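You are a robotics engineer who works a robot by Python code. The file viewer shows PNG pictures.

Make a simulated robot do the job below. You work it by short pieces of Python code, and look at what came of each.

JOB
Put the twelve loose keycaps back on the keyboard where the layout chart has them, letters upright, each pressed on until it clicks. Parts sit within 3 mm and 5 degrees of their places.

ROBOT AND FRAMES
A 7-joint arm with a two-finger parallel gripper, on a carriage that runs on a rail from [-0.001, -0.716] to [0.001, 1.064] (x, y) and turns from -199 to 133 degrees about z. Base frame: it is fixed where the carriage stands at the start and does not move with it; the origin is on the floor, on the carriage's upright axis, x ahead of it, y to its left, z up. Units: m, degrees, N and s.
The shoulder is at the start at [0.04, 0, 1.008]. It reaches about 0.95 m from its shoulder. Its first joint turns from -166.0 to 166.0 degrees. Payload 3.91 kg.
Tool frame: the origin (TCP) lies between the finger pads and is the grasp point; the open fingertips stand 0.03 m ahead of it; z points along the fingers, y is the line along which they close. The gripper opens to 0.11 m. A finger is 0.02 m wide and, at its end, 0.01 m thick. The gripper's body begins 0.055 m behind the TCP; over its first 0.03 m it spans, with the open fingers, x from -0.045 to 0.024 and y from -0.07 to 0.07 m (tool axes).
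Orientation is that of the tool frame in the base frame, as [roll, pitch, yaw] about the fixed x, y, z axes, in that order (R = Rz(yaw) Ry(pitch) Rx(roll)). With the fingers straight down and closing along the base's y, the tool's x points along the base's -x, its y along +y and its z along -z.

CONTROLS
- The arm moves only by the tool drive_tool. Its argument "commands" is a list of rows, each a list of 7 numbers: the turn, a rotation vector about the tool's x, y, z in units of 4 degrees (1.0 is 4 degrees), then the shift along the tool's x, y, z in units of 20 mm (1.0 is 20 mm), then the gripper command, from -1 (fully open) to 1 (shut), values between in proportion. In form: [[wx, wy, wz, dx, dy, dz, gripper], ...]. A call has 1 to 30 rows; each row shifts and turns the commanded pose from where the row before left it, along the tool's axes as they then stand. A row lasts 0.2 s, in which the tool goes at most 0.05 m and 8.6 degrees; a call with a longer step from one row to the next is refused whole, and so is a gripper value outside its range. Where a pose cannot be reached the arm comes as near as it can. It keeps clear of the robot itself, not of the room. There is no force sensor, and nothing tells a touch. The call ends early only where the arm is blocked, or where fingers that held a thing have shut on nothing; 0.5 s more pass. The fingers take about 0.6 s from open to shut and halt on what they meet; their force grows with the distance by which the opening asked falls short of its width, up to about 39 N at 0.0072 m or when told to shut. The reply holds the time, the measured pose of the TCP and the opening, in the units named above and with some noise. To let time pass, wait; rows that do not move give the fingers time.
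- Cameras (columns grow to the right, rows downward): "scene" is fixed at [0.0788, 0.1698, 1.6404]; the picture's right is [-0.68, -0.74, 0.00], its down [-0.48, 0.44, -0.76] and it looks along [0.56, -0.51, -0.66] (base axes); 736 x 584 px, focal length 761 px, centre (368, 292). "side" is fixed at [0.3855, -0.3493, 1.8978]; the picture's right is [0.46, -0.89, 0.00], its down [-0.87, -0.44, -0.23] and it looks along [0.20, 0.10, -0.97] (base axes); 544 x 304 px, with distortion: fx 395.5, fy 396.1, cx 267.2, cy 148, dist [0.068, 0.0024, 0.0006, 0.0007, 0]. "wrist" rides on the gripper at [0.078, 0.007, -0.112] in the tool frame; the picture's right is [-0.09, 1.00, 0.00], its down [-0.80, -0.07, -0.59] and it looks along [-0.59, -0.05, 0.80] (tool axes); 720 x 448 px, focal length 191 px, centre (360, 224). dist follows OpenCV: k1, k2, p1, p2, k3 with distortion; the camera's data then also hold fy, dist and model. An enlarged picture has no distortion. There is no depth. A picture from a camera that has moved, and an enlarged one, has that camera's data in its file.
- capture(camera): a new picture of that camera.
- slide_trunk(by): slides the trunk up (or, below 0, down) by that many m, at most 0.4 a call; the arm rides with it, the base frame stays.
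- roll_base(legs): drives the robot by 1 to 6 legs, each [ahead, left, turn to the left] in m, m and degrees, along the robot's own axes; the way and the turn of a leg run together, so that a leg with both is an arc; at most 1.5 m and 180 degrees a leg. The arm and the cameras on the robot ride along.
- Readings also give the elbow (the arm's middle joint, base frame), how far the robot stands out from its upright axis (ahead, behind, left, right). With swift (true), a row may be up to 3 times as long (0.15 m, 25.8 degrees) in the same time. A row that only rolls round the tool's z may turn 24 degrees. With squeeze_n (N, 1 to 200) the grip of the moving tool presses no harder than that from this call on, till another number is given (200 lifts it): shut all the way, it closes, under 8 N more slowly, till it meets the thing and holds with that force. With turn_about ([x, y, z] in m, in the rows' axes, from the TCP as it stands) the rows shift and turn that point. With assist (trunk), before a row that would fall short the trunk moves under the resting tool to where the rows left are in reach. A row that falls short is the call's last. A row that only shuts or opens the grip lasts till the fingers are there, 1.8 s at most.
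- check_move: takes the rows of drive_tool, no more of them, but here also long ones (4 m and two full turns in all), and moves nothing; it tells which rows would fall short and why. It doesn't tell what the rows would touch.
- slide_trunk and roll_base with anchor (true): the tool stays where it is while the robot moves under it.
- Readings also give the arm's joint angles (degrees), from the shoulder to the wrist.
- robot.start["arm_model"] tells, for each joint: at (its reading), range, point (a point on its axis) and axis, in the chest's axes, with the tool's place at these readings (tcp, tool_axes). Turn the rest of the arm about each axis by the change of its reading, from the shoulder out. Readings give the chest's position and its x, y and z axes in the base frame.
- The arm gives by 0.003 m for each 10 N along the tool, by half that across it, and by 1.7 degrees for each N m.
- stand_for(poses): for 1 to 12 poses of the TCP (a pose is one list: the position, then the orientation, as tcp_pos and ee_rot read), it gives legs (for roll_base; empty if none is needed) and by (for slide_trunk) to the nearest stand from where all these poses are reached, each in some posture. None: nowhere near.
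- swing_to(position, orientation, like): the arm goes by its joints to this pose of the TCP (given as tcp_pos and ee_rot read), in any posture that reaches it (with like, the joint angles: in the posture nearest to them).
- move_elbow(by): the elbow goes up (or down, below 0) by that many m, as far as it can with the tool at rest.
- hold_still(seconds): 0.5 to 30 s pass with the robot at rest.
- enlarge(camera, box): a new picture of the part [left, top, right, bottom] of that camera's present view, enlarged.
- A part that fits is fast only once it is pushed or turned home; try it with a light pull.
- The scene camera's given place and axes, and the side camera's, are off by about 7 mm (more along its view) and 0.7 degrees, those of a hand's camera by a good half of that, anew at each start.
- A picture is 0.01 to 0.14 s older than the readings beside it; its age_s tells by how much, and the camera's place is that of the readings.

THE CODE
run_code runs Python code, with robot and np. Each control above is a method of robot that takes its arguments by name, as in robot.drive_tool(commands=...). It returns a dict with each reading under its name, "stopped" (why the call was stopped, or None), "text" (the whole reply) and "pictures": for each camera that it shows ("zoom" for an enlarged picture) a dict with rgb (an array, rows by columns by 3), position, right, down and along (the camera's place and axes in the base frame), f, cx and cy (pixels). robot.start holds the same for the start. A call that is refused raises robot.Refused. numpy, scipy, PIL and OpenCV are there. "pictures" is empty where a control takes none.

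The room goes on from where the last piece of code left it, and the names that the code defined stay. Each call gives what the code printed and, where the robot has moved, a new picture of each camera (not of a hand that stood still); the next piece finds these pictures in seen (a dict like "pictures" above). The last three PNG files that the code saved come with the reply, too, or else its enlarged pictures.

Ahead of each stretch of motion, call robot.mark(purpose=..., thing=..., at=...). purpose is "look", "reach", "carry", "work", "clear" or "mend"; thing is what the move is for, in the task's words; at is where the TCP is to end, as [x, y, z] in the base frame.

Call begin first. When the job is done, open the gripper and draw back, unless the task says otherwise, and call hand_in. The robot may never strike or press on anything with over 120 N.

Request:
begin()

```text
The code runs in /workdir/runs/start0.
clock: 0.0
tcp_pos: [0.2067, -0.3929, 1.0476]
ee_rot: [180.0, 0.1, 180.0]
gripper_width: 0.1099
joint angles: [59.7, 7.5, -7.9, 109.1, 1.2, 63.4, -68.1]
elbow: [0.0803, -0.0802, 1.3802]
trunk travel left (down, up): [-0.453, 0.137]
robot x, y, heading: [0.0011, 0.0015, -0.1]
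stands out: [0.257, 0.209, 1.274, 0.926]
chest position: [0.0014, -0.001, 1.0089]
chest axes: [[1.0, 0.0, 0.0], [0.0, 1.0, 0.0], [0.0, 0.0, 1.0]]
at 0 s; pictures: scene, wrist, side
```

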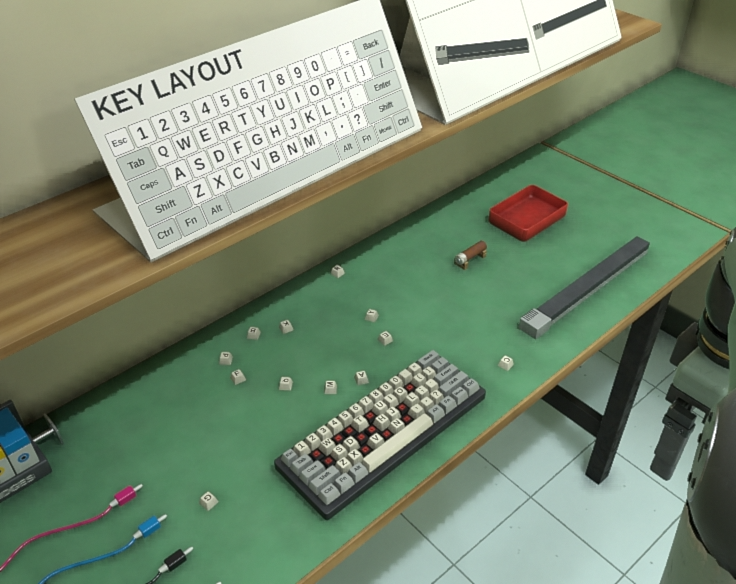

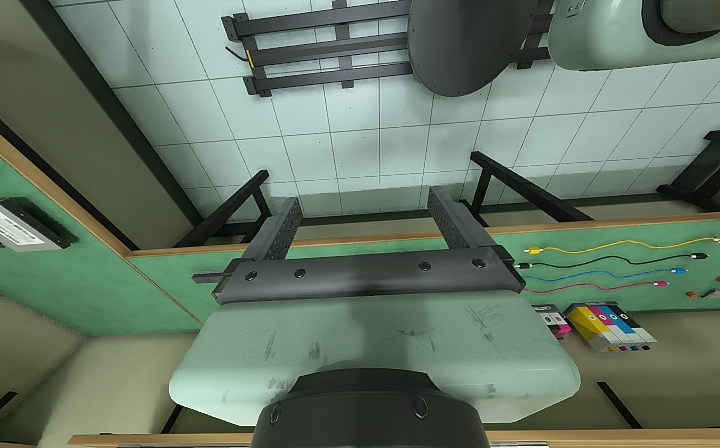

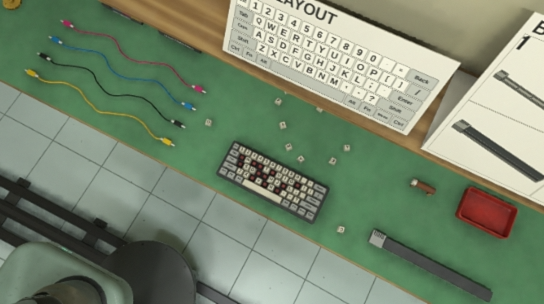

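```python
import json
print({k:(v if k!='pictures' else None) for k,v in robot.start.items()})
for k,p in robot.start['pictures'].items():
    print(k,{a:b for a,b in p.items() if a!='rgb'})
r=robot.enlarge(camera='scene',box=[260,340,500,530])
r=robot.enlarge(camera='scene',box=[70,0,430,270])
r=robot.enlarge(camera='scene',box=[400,0,660,140])
```

```text
{'stopped': None, 'text': 'clock: 0.0\ntcp_pos: [0.2067, -0.3929, 1.0476]\nee_rot: [180.0, 0.1, 180.0]\ngripper_width: 0.1099\njoint angles: [59.7, 7.5, -7.9, 109.1, 1.2, 63.4, -68.1]\nelbow: [0.0803, -0.0802, 1.3802]\ntrunk travel left (down, up): [-0.453, 0.137]\nrobot x, y, heading: [0.0011, 0.0015, -0.1]\nstands out: [0.257, 0.209, 1.274, 0.926]\nchest position: [0.0014, -0.001, 1.0089]\nchest axes: [[1.0, 0.0, 0.0], [0.0, 1.0, 0.0], [0.0, 0.0, 1.0]]', 'clock': 0.0, 'tcp_pos': [0.2067, -0.3929, 1.0476], 'ee_rot': [180.0, 0.1, 180.0], 'gripper_width': 0.1099, 'joint angles': [59.7, 7.5, -7.9, 109.1, 1.2, 63.4, -68.1], 'elbow': [0.0803, -0.0802, 1.3802], 'trunk travel left (down, up)': [-0.453, 0.137], 'robot x, y, heading': [0.0011, 0.0015, -0.1], 'stands out': [0.257, 0.209, 1.274, 0.926], 'chest position': [0.0014, -0.001, 1.0089], 'chest axes': [[1.0, 0.0, 0.0], [0.0, 1.0, 0.0], [0.0, 0.0, 1.0]], 'pictures': None, 'arm_model': {'at': [59.71, 7.51, -7.92, 109.12, 1.15, 63.45, -68.06], 'range': [[-164.0, 164.0], [-84.0, 118.0], [-147.0, 147.0], [2.0, 147.0], [-164.0, 164.0], [-115.0, 115.0], [-172.0, 172.0]], 'point': [[0.04, 0.0, -0.16], [0.04, 0.0, 0.0], [0.0475, -0.0129, 0.113], [0.0793, -0.0776, 0.3718], [0.1248, -0.1885, 0.3542], [0.2065, -0.3917, 0.2447], [0.2065, -0.3917, 0.1747]], 'axis': [[0.0, 0.0, -1.0], [0.8635, 0.5044, 0.0], [0.0659, -0.1128, 0.9914], [0.9241, 0.3816, -0.018], [0.334, -0.8298, -0.447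], [0.9277, 0.3734, 0.0], [-0.0001, 0.0001, -1.0]], 'slides': [False, False, False, False, False, False, False], 'tcp': [0.2065, -0.3917, 0.0397], 'tool_axes': [[-1.0, 0.0003, 0.0001], [0.0003, 1.0, 0.0001], [-0.0001, 0.0001, -1.0]]}}
scene {'position': array([0.0788, 0.1698, 1.6404]), 'right': array([-0.6756, -0.7372,  0.    ]), 'down': array([-0.4832,  0.4428, -0.7553]), 'along': array([ 0.5568, -0.5103, -0.6554]), 'f': 761.0, 'cx': 368.0, 'cy': 292.0, 'age_s': 0.04}
wrist {'position': array([ 0.1291, -0.384 ,  1.1602]), 'right': array([8.810e-02, 9.961e-01, 4.000e-04]), 'down': array([ 0.8008, -0.0711,  0.5947]), 'along': array([ 0.5925, -0.052 , -0.8039]), 'f': 190.8, 'cx': 360.0, 'cy': 224.0, 'age_s': 0.037}
side {'position': array([ 0.3855, -0.3493,  1.8978]), 'right': array([ 0.4559, -0.89  ,  0.    ]), 'down': array([-0.8663, -0.4438, -0.2292]), 'along': array([ 0.204 ,  0.1045, -0.9734]), 'f': 395.5, 'cx': 267.2, 'cy': 148.0, 'fy': 396.1, 'dist': array([0.068 , 0.0024, 0.0006, 0.0007, 0.    ]), 'model': 'radial', 'age_s': 0.031}
at 0 s; pictures: 002_zoom.png, 003_zoom.png, 004_zoom.png
```

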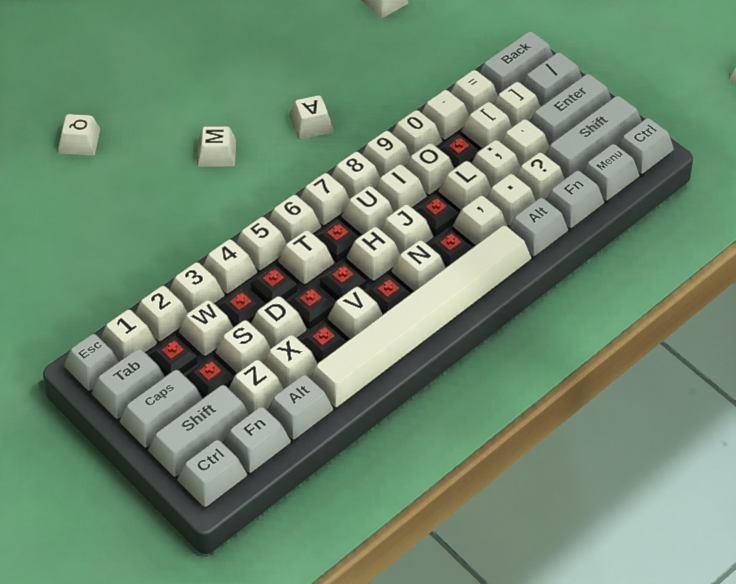

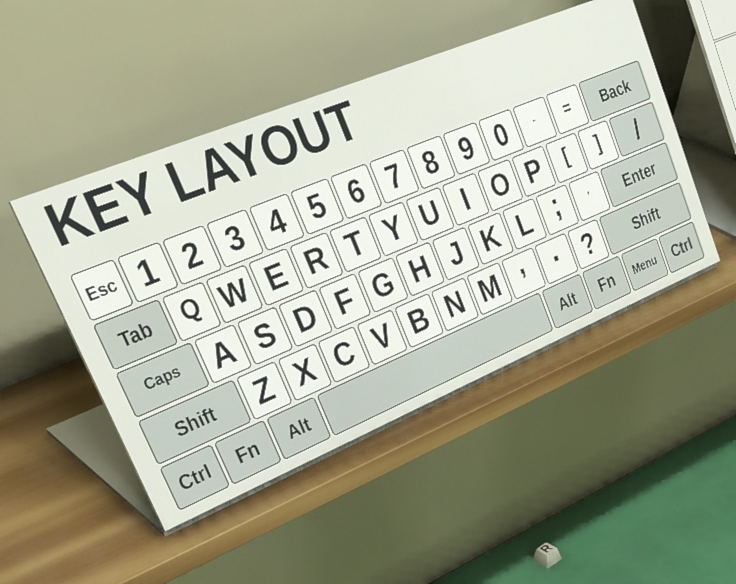

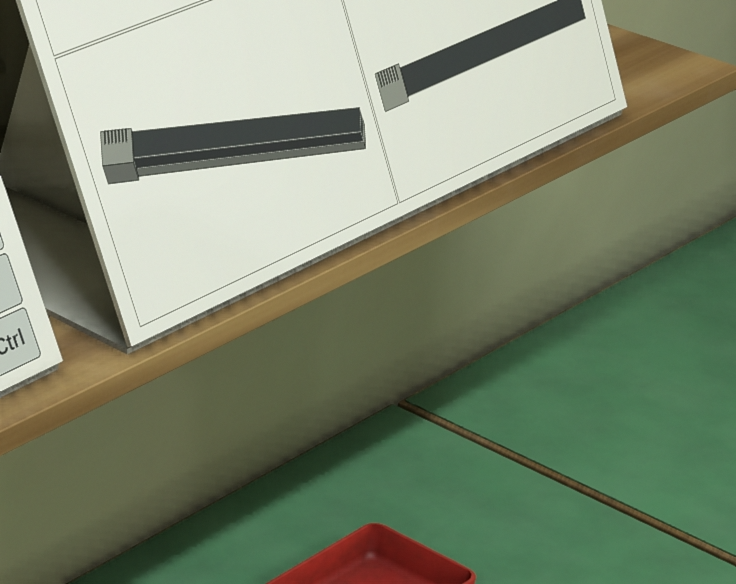

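```python
from PIL import Image
import cv2
caps_px=[(338,271),(372,315),(386,338),(287,326),(253,333),(226,358),(238,377),(286,383),(331,387),(362,378),(507,362),(208,500)]
Z={}
tiles=[]
for i,(u,v) in enumerate(caps_px):
    r=robot.enlarge(camera='scene',box=[u-46,v-36.5,u+46,v+36.5])
    p=r['pictures']['zoom']; Z[i]=p
    if i==0: print({a:b for a,b in p.items() if a!='rgb'},p['rgb'].shape)
    h,w=p['rgb'].shape[:2]
    tiles.append(p['rgb'][h//2-120:h//2+120,w//2-120:w//2+120])
im=np.vstack([np.hstack(tiles[i*4:i*4+4]) for i in range(3)])
Image.fromarray(im).save('caps.png')
r=robot.enlarge(camera='side',box=[190,80,370,245]); Image.fromarray(r['pictures']['zoom']['rgb']).save('side1.png')
print({a:b for a,b in r['pictures']['zoom'].items() if a!='rgb'})
r=robot.enlarge(camera='side',box=[210,135,335,225]); Image.fromarray(r['pictures']['zoom']['rgb']).save('side2.png')
```

```text
{'position': array([0.0788, 0.1698, 1.6404]), 'right': array([-0.6756, -0.7372,  0.    ]), 'down': array([-0.4832,  0.4428, -0.7553]), 'along': array([ 0.5568, -0.5103, -0.6554]), 'f': 6088.2, 'cx': 608.0, 'cy': 460.0, 'age_s': 0.04} (584, 736, 3)
{'position': array([ 0.3855, -0.3493,  1.8978]), 'right': array([ 0.4559, -0.89  ,  0.    ]), 'down': array([-0.8663, -0.4438, -0.2292]), 'along': array([ 0.204 ,  0.1045, -0.9734]), 'f': 740.3, 'cx': 248.3, 'cy': 126.7, 'age_s': 0.031}
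at 0 s; pictures: caps.png, side1.png, side2.png
```

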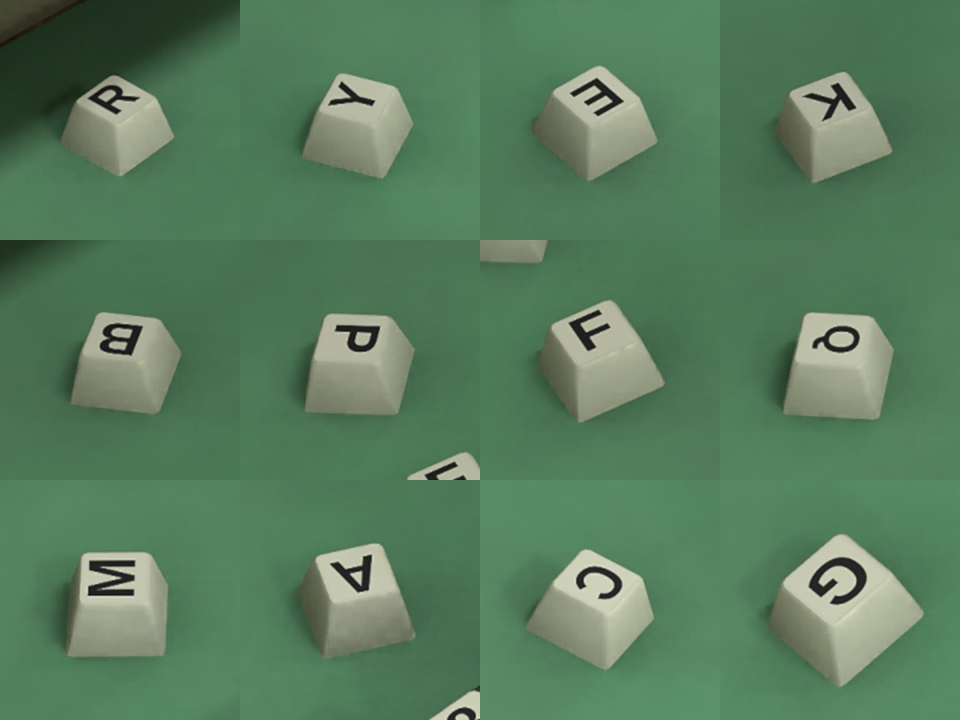

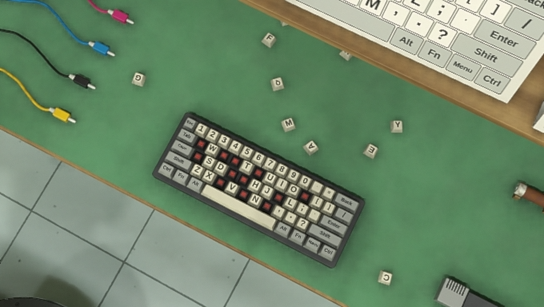

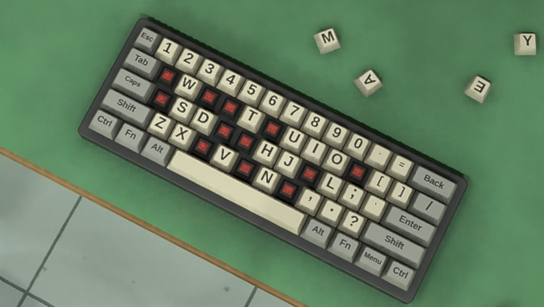

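```python
def ray(p,u,v):
    d=p['along']+p['right']*(u-p['cx'])/p['f']+p['down']*(v-p['cy'])/p.get('fy',p['f'])
    return np.array(p['position']),d/np.linalg.norm(d)
def proj(p,X):
    X=np.atleast_2d(X)-p['position']
    z=X@p['along']
    return np.stack([p['cx']+p['f']*(X@p['right'])/z,p['cy']+p['f']*(X@p['down'])/z],-1)
def tri(rays):
    A=np.zeros((3,3));b=np.zeros(3)
    for o,d in rays:
        M=np.eye(3)-np.outer(d,d);A+=M;b+=M@o
    X=np.linalg.solve(A,b)
    return X,[np.linalg.norm(np.cross(X-o,d)) for o,d in rays]
def onz(p,u,v,z):
    o,d=ray(p,u,v);return o+d*(z-o[2])/d[2]
def zoom(cam,box): return robot.enlarge(camera=cam,box=[float(b) for b in box])['pictures']['zoom']
def save(p,n,s=1):
    a=p['rgb'] if isinstance(p,dict) else p
    if s!=1: a=cv2.resize(a,None,fx=s,fy=s,interpolation=cv2.INTER_CUBIC)
    Image.fromarray(a).save(n)
S1=zoom('scene',[285,410,285+115,410+91.25]); S2=zoom('scene',[345,365,345+115,365+91.25])
D1=zoom('side',[228,152,228+90.67,152+50.67])
save(S1,'a.png',1.5);save(S2,'b.png',1.5);save(D1,'c.png',2)
for p in (S1,S2,D1): print(p['f'],p['cx'],p['cy'],p['rgb'].shape)
```

```text
4870.6 531.2 -755.0 (584, 736, 3)
4870.6 147.2 -467.0 (584, 736, 3)
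2375.8 235.2 -22.3 (307, 544, 3)
at 0 s; pictures: a.png, b.png, c.png
```

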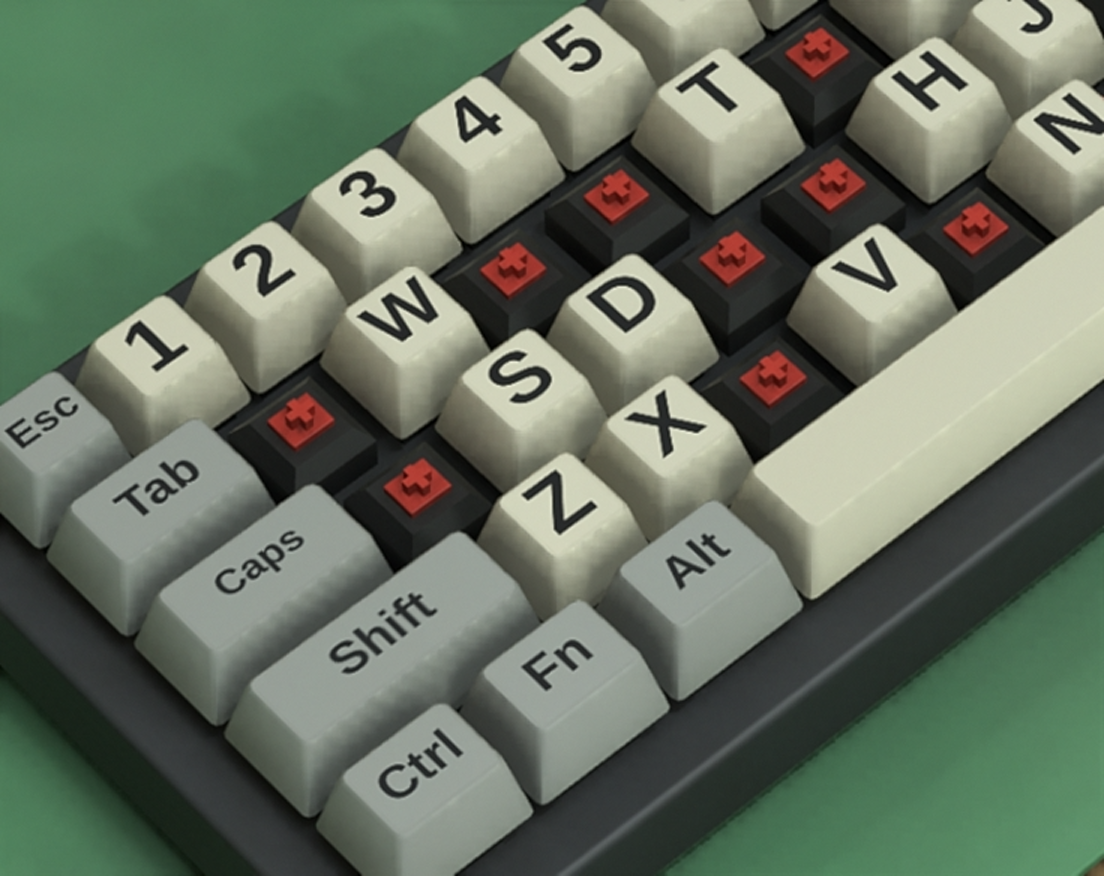

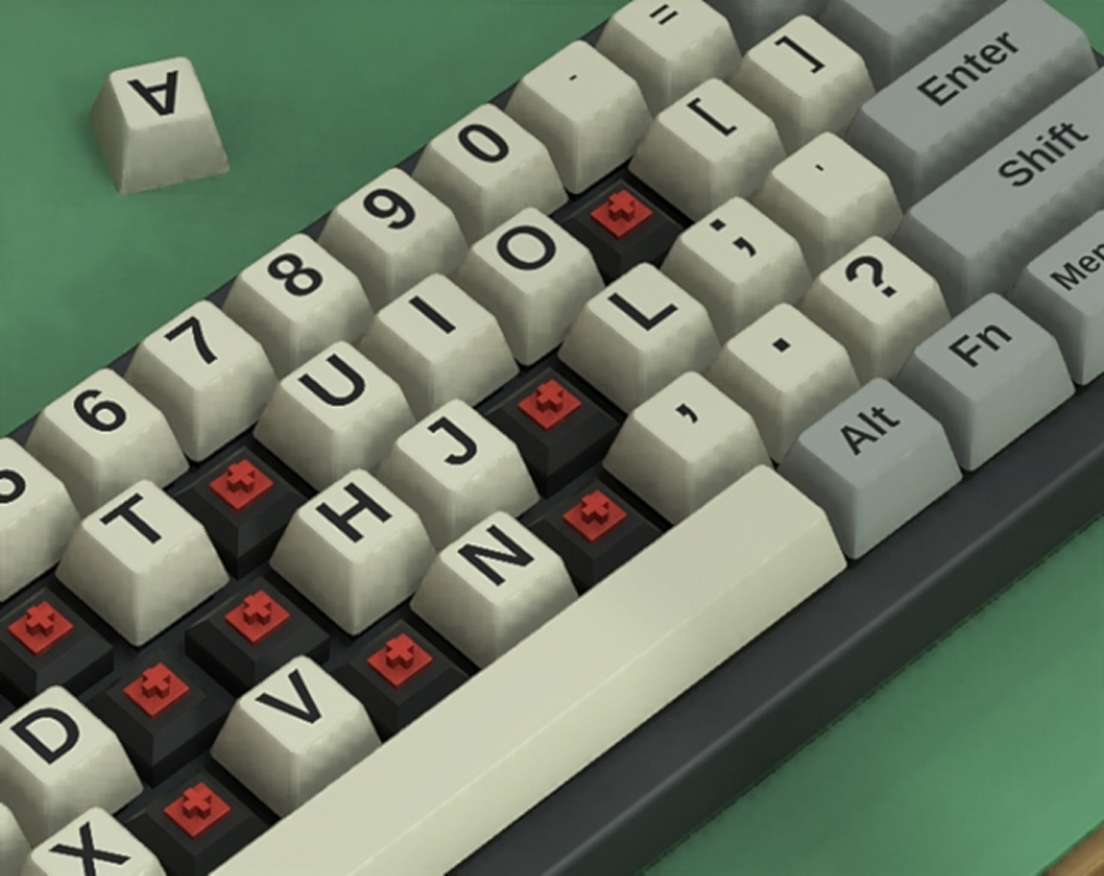

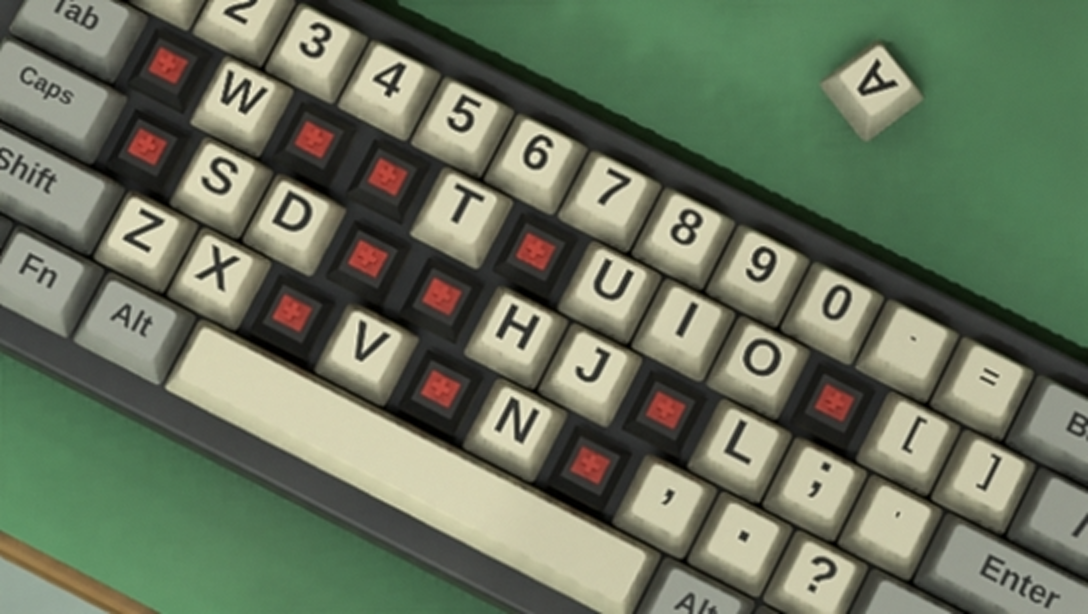

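```python
from scipy import ndimage as ndi
def reds(p,minA=100):
    a=p['rgb'].astype(float)
    m=(a[...,0]-(a[...,1]+a[...,2])/2>45)&(a[...,0]>1.6*a[...,1])
    m=ndi.binary_fill_holes(ndi.binary_closing(m,iterations=2))
    l,n=ndi.label(m);out=[]
    for i in range(1,n+1):
        ys,xs=np.nonzero(l==i)
        if len(xs)>=minA: out.append((xs.mean()+.5,ys.mean()+.5,len(xs)))
    return np.array(out)
def near(L,u,v): 
    return L[np.argmin(np.hypot(L[:,0]-u,L[:,1]-v))][:2]
r1,r2,rd=reds(S1),reds(S2),reds(D1)
sc={'Q':(S1,r1,300,420),'A':(S1,r1,416,487),'E':(S1,r1,512,270),'R':(S1,r1,616,196),'F':(S1,r1,732,258),'G':(S1,r1,832,185),'C':(S1,r1,772,378),'B':(S1,r1,975,228),'Y':(S2,r2,240,485),'K':(S2,r2,549,404),'M':(S2,r2,594,516),'P':(S2,r2,621,213)}
sd={'Q':(168,65),'A':(146,146),'E':(314,139),'R':(387,176),'F':(367,258),'G':(440,296),'C':(291,313),'B':(440,388),'Y':(535,251),'K':(662,409),'M':(590,465),'P':(833,403)}
STEMOBS={}
for k in sc:
    p,L,u,v=sc[k]; a=near(L,u/1.5,v/1.5); b=near(rd,sd[k][0]/2,sd[k][1]/2)
    STEMOBS[k]=[(p,a),(D1,b)]
    X,e=tri([ray(p,*a),ray(D1,*b)]);print(k,X.round(4),np.round(e,4))
SC=robot.start['pictures']['scene']
SDf=zoom('side',[0,0,544,304]); save(SDf,'a.png',2); save(SC,'b.png',1.5)
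print({a:b for a,b in SDf.items() if a!='rgb'})
W0=robot.start['pictures']['wrist']
save(zoom('wrist',[180,130,540,354]),'c.png',1.5)
```

```text
Q [ 0.555  -0.1853  0.855 ] [0.0054 0.0054]
A [ 0.5365 -0.1898  0.8551] [0.0055 0.0055]
E [ 0.555  -0.2223  0.8548] [0.0055 0.0055]
R [ 0.555  -0.2407  0.8548] [0.0055 0.0055]
F [ 0.5366 -0.2454  0.8547] [0.0055 0.0055]
G [ 0.5366 -0.2638  0.8546] [0.0055 0.0055]
C [ 0.5182 -0.236   0.8547] [0.0056 0.0056]
B [ 0.5183 -0.2731  0.8545] [0.0056 0.0056]
Y [ 0.555  -0.2778  0.8548] [0.0055 0.0055]
K [ 0.5367 -0.3195  0.8545] [0.0056 0.0056]
M [ 0.5183 -0.3102  0.8545] [0.0056 0.0056]
P [ 0.5551 -0.3519  0.8546] [0.0055 0.0055]
{'position': array([ 0.3855, -0.3493,  1.8978]), 'right': array([ 0.4559, -0.89  ,  0.    ]), 'down': array([-0.8663, -0.4438, -0.2292]), 'along': array([ 0.204 ,  0.1045, -0.9734]), 'f': 404.2, 'cx': 267.7, 'cy': 149.6, 'age_s': 0.031}
at 0 s; pictures: a.png, b.png, c.png
```

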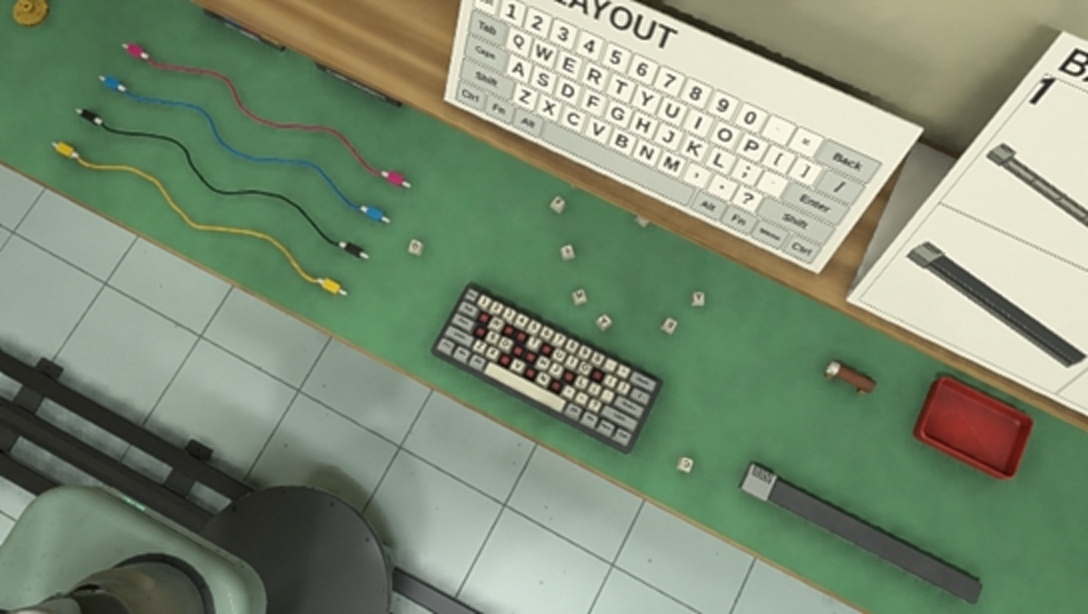

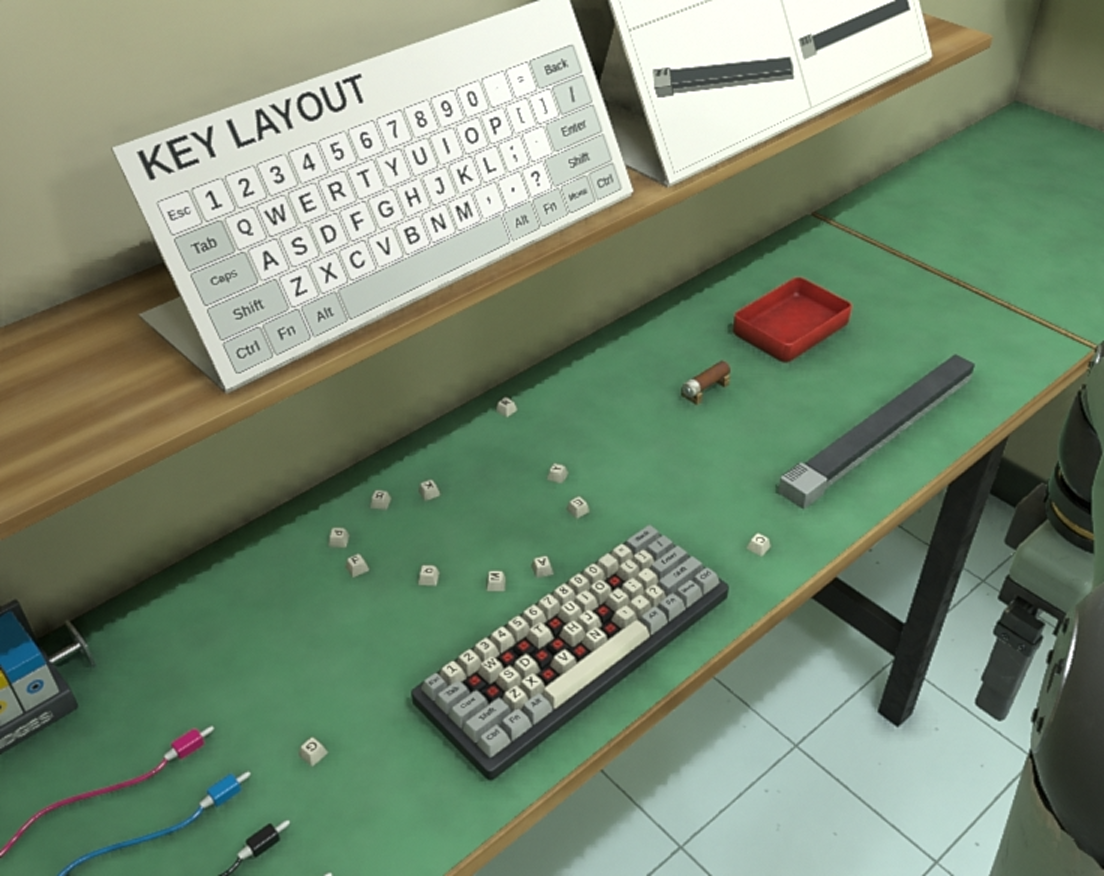

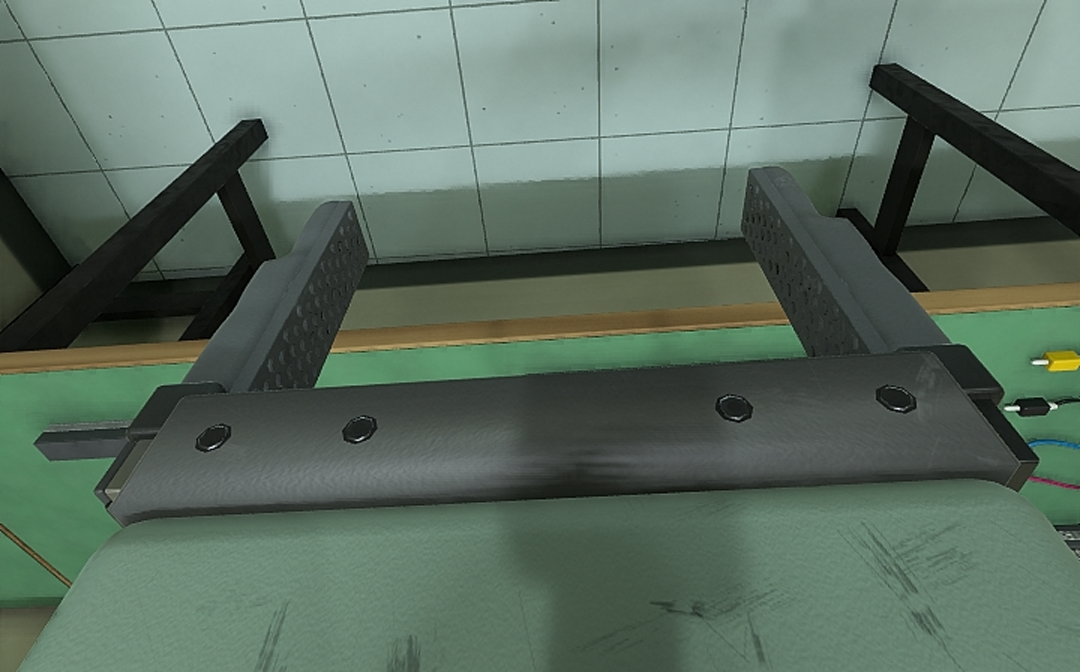

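```python
for a,b in [((227,391),(444,99)),((633,193),(817,272)),((668,185),(846,299)),((313,746),(415,245)),((759,540),(685,463)),((357,560),(558,203)),((557,467),(699,297))]:
    X,e=tri([ray(SC,a[0]/1.5,a[1]/1.5),ray(SDf,b[0]/2,b[1]/2)]);print(X.round(4),np.round(e,4))
names='RYEKBPFQMACG'
for n,(u,v) in zip(names,caps_px): print(n,onz(SC,u,v,0.83).round(3))
print('wall',onz(SC,400/1.5,440/1.5,0.825),onz(SC,812/1.5,213/1.5,0.825))
print('edge',onz(SC,1095/1.5,350/1.5,0.825),onz(SC,460/1.5,866/1.5,0.825))
save(zoom('scene',[600,300,736,500]),'a.png',1.5)
save(zoom('wrist',[240,170,360,245]),'b.png',1.5)
save(zoom('wrist',[390,170,510,245]),'c.png',1.5)
```

```text
[ 0.6913 -0.0866  1.1403] [0.003 0.003]
[ 0.6955 -0.4969  1.1411] [0.0033 0.0033]
[ 0.6844 -0.5317  1.1404] [0.0042 0.0042]
[ 0.6029 -0.0522  0.8415] [0.0042 0.0042]
[ 0.5071 -0.5021  0.8401] [0.0054 0.0054]
[ 0.7467 -0.1981  0.842 ] [0.0052 0.0052]
[ 0.7142 -0.4269  0.8423] [0.0056 0.0056]
R [ 0.841 -0.46   0.83 ]
Y [ 0.722 -0.429  0.83 ]
E [ 0.67  -0.409  0.83 ]
K [ 0.793 -0.315  0.83 ]
B [ 0.816 -0.267  0.83 ]
P [ 0.799 -0.206  0.83 ]
F [ 0.756 -0.197  0.83 ]
Q [ 0.7   -0.241  0.83 ]
M [ 0.651 -0.283  0.83 ]
A [ 0.634 -0.327  0.83 ]
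C [ 0.514 -0.506  0.83 ]
G [ 0.612 -0.05   0.83 ]
wall [ 0.88078018 -0.34095229  0.825     ] [ 0.88073863 -1.06248712  0.825     ]
edge [ 0.45111911 -1.05242009  0.825     ] [ 0.45242685 -0.07766969  0.825     ]
at 0 s; pictures: a.png, b.png, c.png
```

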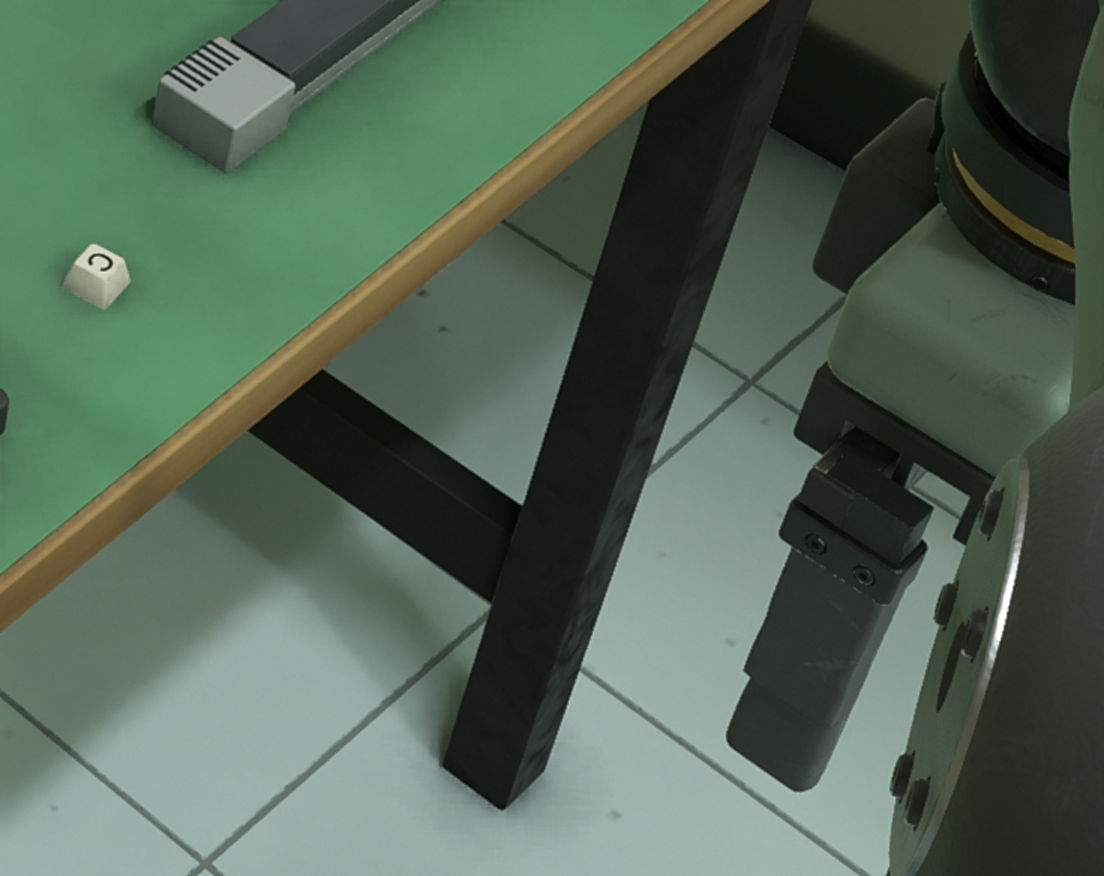

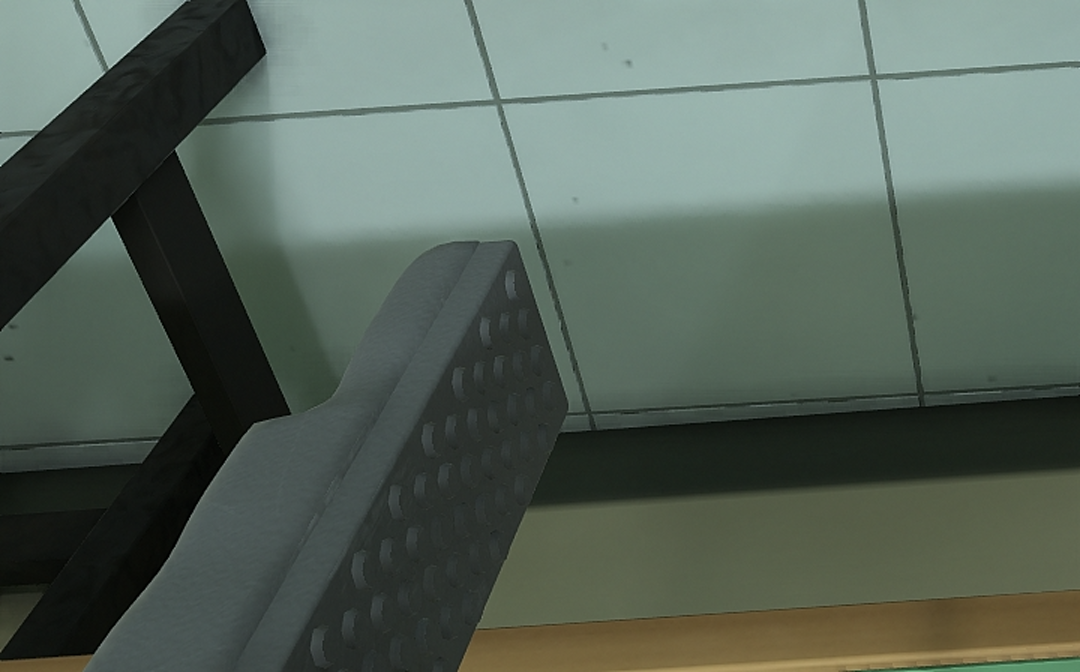

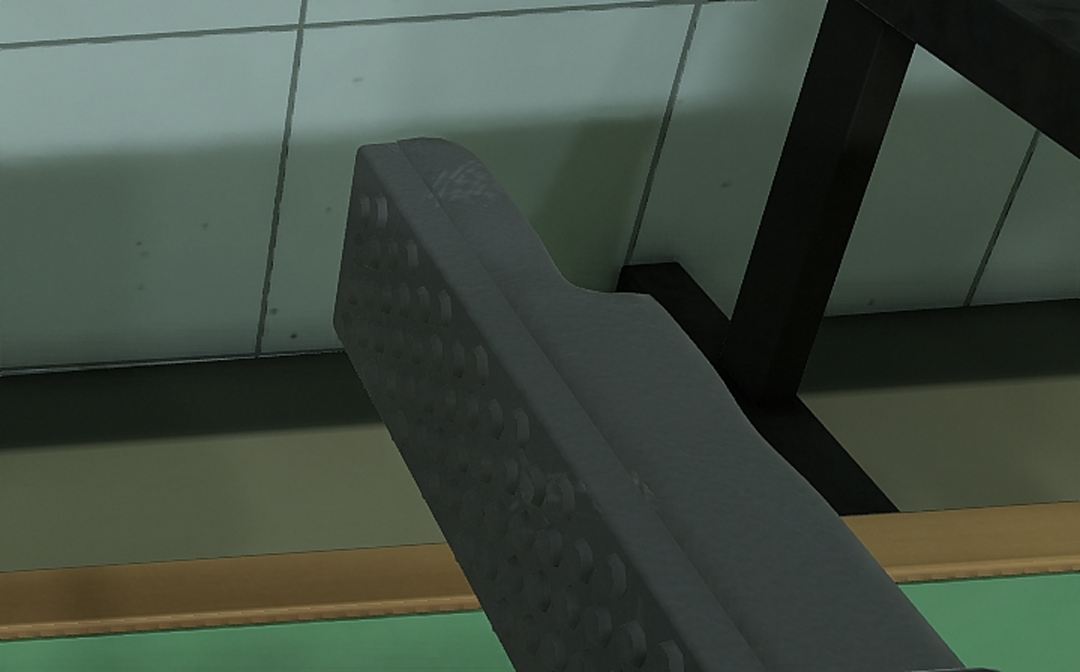

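```python
import time
t=time.time()
r=robot.capture(camera='wrist');print(r['text'],r.keys(),time.time()-t)
t=time.time()
r=robot.enlarge(camera='wrist',box=[0,0,120,75]);print(r['text'],r.keys(),time.time()-t)
for i in range(4):
    p=robot.capture(camera='wrist')['pictures']['wrist'];print(p['position'],p['right'],p['along'])
print(robot.check_move(commands=[[0,0,0,0,0,0,-1]]))
print(onz(SC,0,218,1.135),onz(SC,990/1.5,35/1.5,1.135),onz(SC,0,523/1.5,1.135),onz(SC,925/1.5,15/1.5,1.135))
save(zoom('scene',[0,200,200,400]),'a.png',1.5)
save(zoom('wrist',[480,0,720,150]),'b.png',1.5)
save(zoom('wrist',[480,298,720,448]),'c.png',1.5)
```

```text
taken dict_keys(['stopped', 'text', 'taken', 'pictures']) 0.5458221435546875
5.97 times; it has an f, cx and cy of its own dict_keys(['stopped', 'text', '5.97 times; it has an f, cx and cy of its own', 'pictures']) 0.3154172897338867
[ 0.1291 -0.384   1.1602] [8.810e-02 9.961e-01 4.000e-04] [ 0.5925 -0.052  -0.8039]
[ 0.1291 -0.384   1.1602] [8.810e-02 9.961e-01 4.000e-04] [ 0.5925 -0.052  -0.8039]
[ 0.1291 -0.384   1.1602] [8.810e-02 9.961e-01 4.000e-04] [ 0.5925 -0.052  -0.8039]
[ 0.1291 -0.384   1.1602] [8.810e-02 9.961e-01 4.000e-04] [ 0.5925 -0.052  -0.8039]
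{'stopped': None, 'text': 'every row is in reach', 'every row is in reach': '', 'pictures': {}}
[ 0.88688638 -0.00116989  1.135     ] [ 0.68744413 -1.06461929  1.135     ] [0.68070025 0.08398321 1.135     ] [ 0.772065   -1.06206522  1.135     ]
at 0 s; pictures: scene, wrist, side, a.png, b.png, c.png
```

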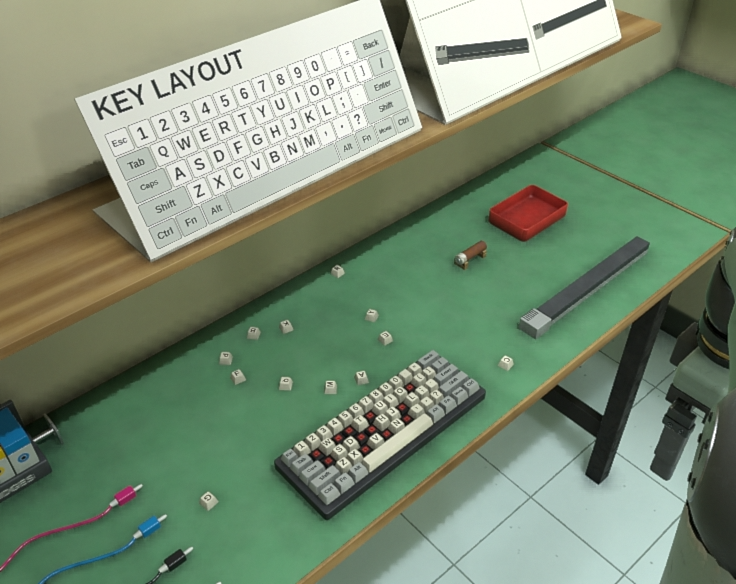

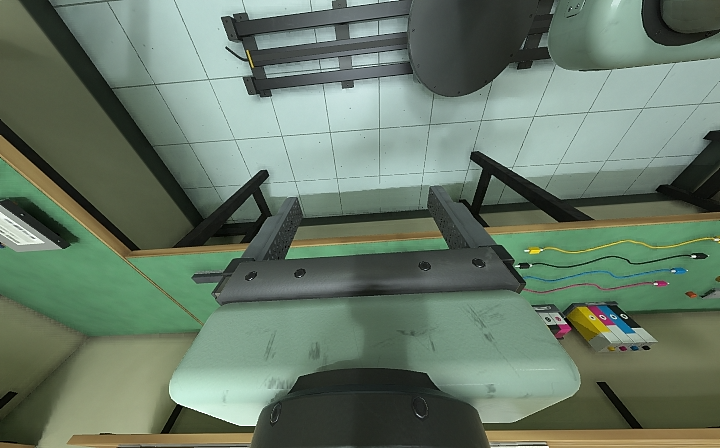

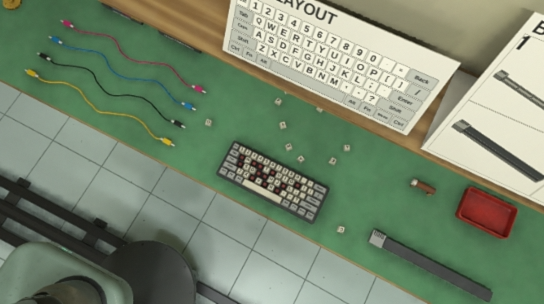

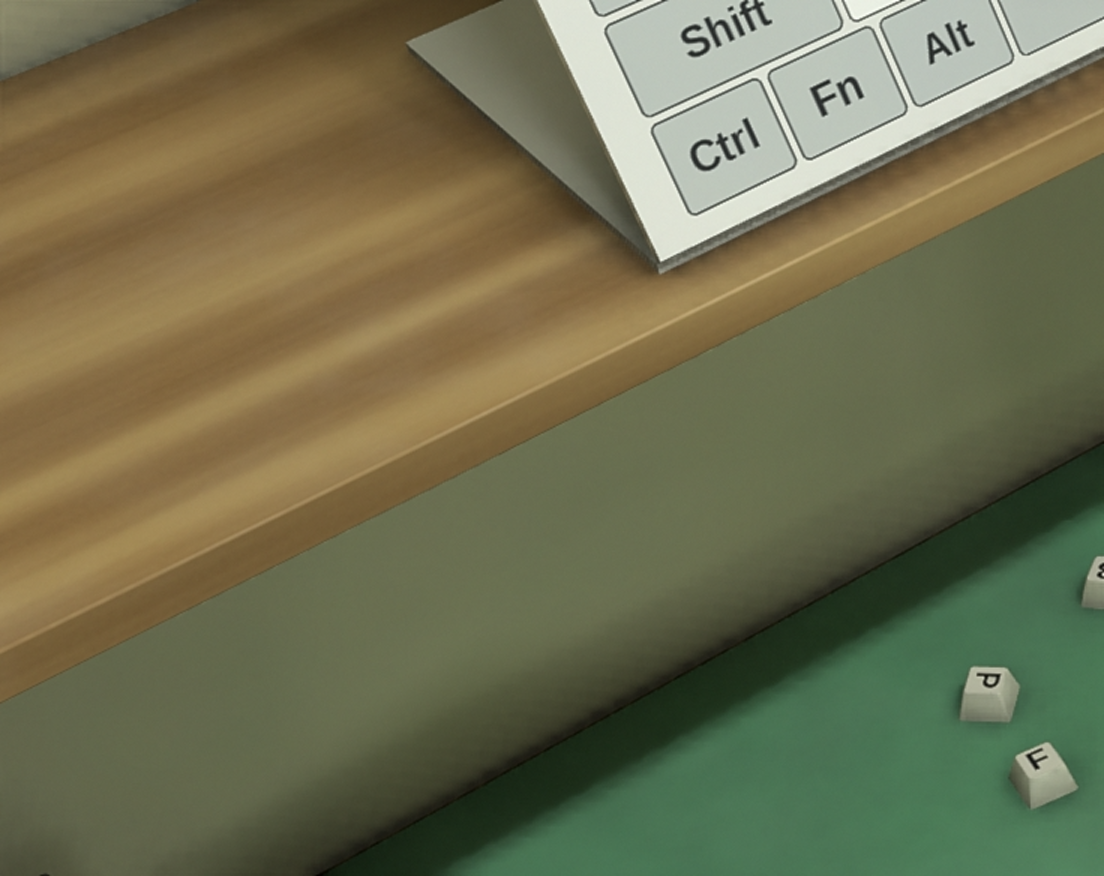

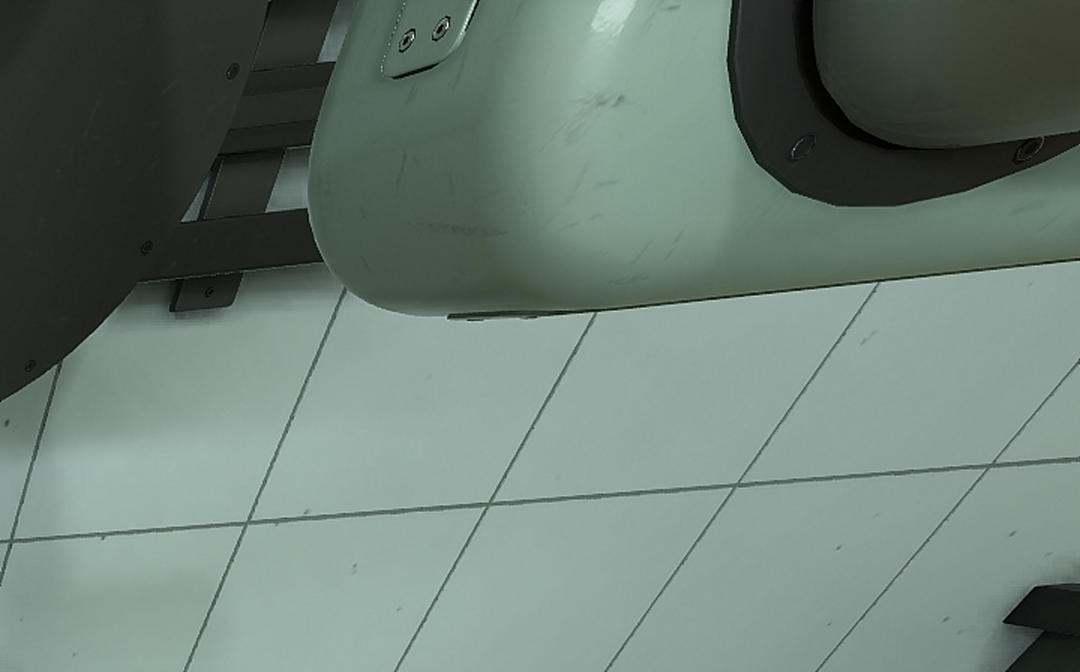

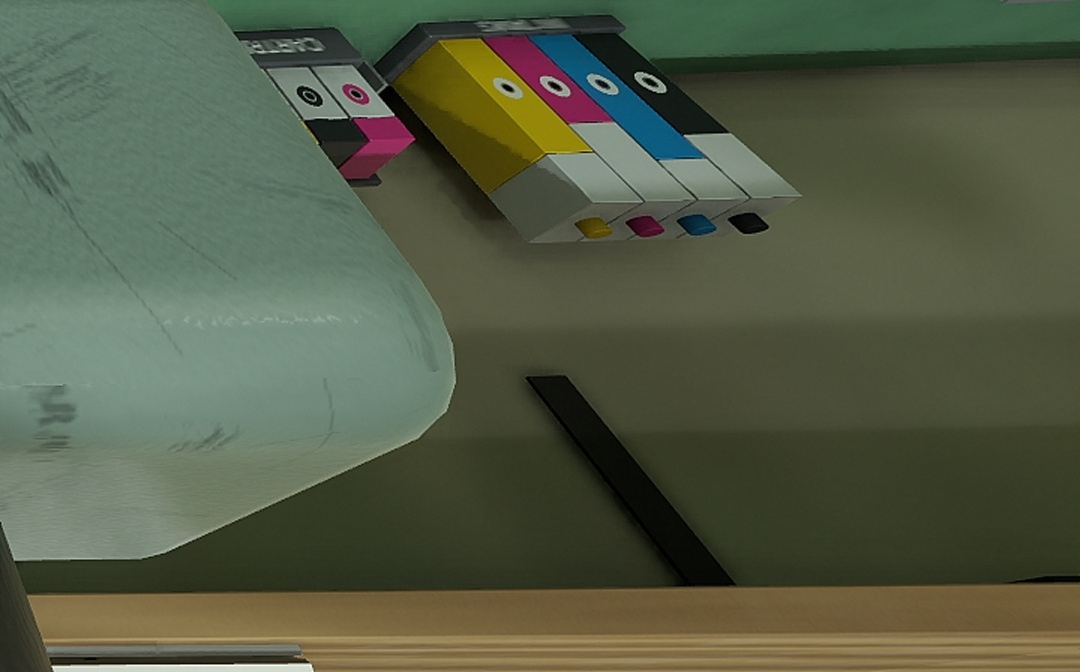

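```python
from scipy.spatial.transform import Rotation as Rot
from scipy.optimize import least_squares
np.set_printoptions(suppress=True,precision=4,linewidth=160)
CAMS={'scene':(736,584,761.0,368,292),'wrist':(720,448,190.8,360,224),'side':(544,304,395.5,267.2,148)}
def mosaic(cam,box,mag=6):
    W,H,f0,cx0,cy0=CAMS[cam]
    tw,th=int(np.ceil(W/mag)),int(np.ceil(H/mag))
    l,t,r_,b=box
    l=max(0,int(l));t=max(0,int(t));r_=min(W,int(np.ceil(r_)));b=min(H,int(np.ceil(b)))
    def starts(a,b,w,M):
        if b-a<=w: return [int(np.clip((a+b-w)//2,0,M-w))]
        n=int(np.ceil((b-a-w)/(w-6)))+1
        return [int(round(x)) for x in np.linspace(a,b-w,n)]
    F=f0*mag;CX=(cx0-l)*mag;CY=(cy0-t)*mag
    ow,oh=int((r_-l)*mag),int((b-t)*mag)
    acc=np.zeros((oh,ow,3),np.float32);wt=np.zeros((oh,ow),np.float32)
    for y in starts(t,b,th,H):
        for x in starts(l,r_,tw,W):
            p=zoom(cam,[x,y,x+tw,y+th]); s=F/p['f']
            M=np.array([[s,0,CX-.5+s*(.5-p['cx'])],[0,s,CY-.5+s*(.5-p['cy'])]])
            h,w=p['rgb'].shape[:2]
            wi=np.minimum(np.minimum.outer(np.minimum(np.arange(h),np.arange(h)[::-1]),np.minimum(np.arange(w),np.arange(w)[::-1])),10).astype(np.float32)+.01
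            ww=cv2.warpAffine(wi,M,(ow,oh))
            acc+=cv2.warpAffine(p['rgb'].astype(np.float32),M,(ow,oh),flags=cv2.INTER_CUBIC,borderMode=cv2.BORDER_REPLICATE)*ww[...,None];wt+=ww
    out=dict(p);out.update(rgb=np.clip(acc/np.maximum(wt,1e-6)[...,None],0,255).astype(np.uint8),f=F,cx=CX,cy=CY,cam=cam)
    return out
def rectify(p,o,ex,ey,nx,ny,res):
    # image col i,row j -> o+ex*(i-nx/2+.5)*res+ey*(j-ny/2+.5)*res
    I,J=np.meshgrid((np.arange(nx)-nx/2+.5)*res,(np.arange(ny)-ny/2+.5)*res)
    X=np.array(o)+I[...,None]*np.array(ex)+J[...,None]*np.array(ey)
    uv=proj(p,X.reshape(-1,3)).reshape(ny,nx,2).astype(np.float32)-.5
    return cv2.remap(p['rgb'],uv[...,0],uv[...,1],cv2.INTER_CUBIC)
t=time.time()
MS0=mosaic('scene',[0,0,736,584],6)
MD0=mosaic('side',[0,0,544,304],6)
MW0=mosaic('wrist',[0,0,720,448],6)
print(time.time()-t)
fl=[rectify(p,[0.45,-0.25,0],[0,-1,0],[-1,0,0],1300,500,0.002) for p in (MS0,MD0,MW0)]
save(np.vstack(fl),'a.png')
```

```text
134.3647918701172
at 0 s; pictures: a.png
```

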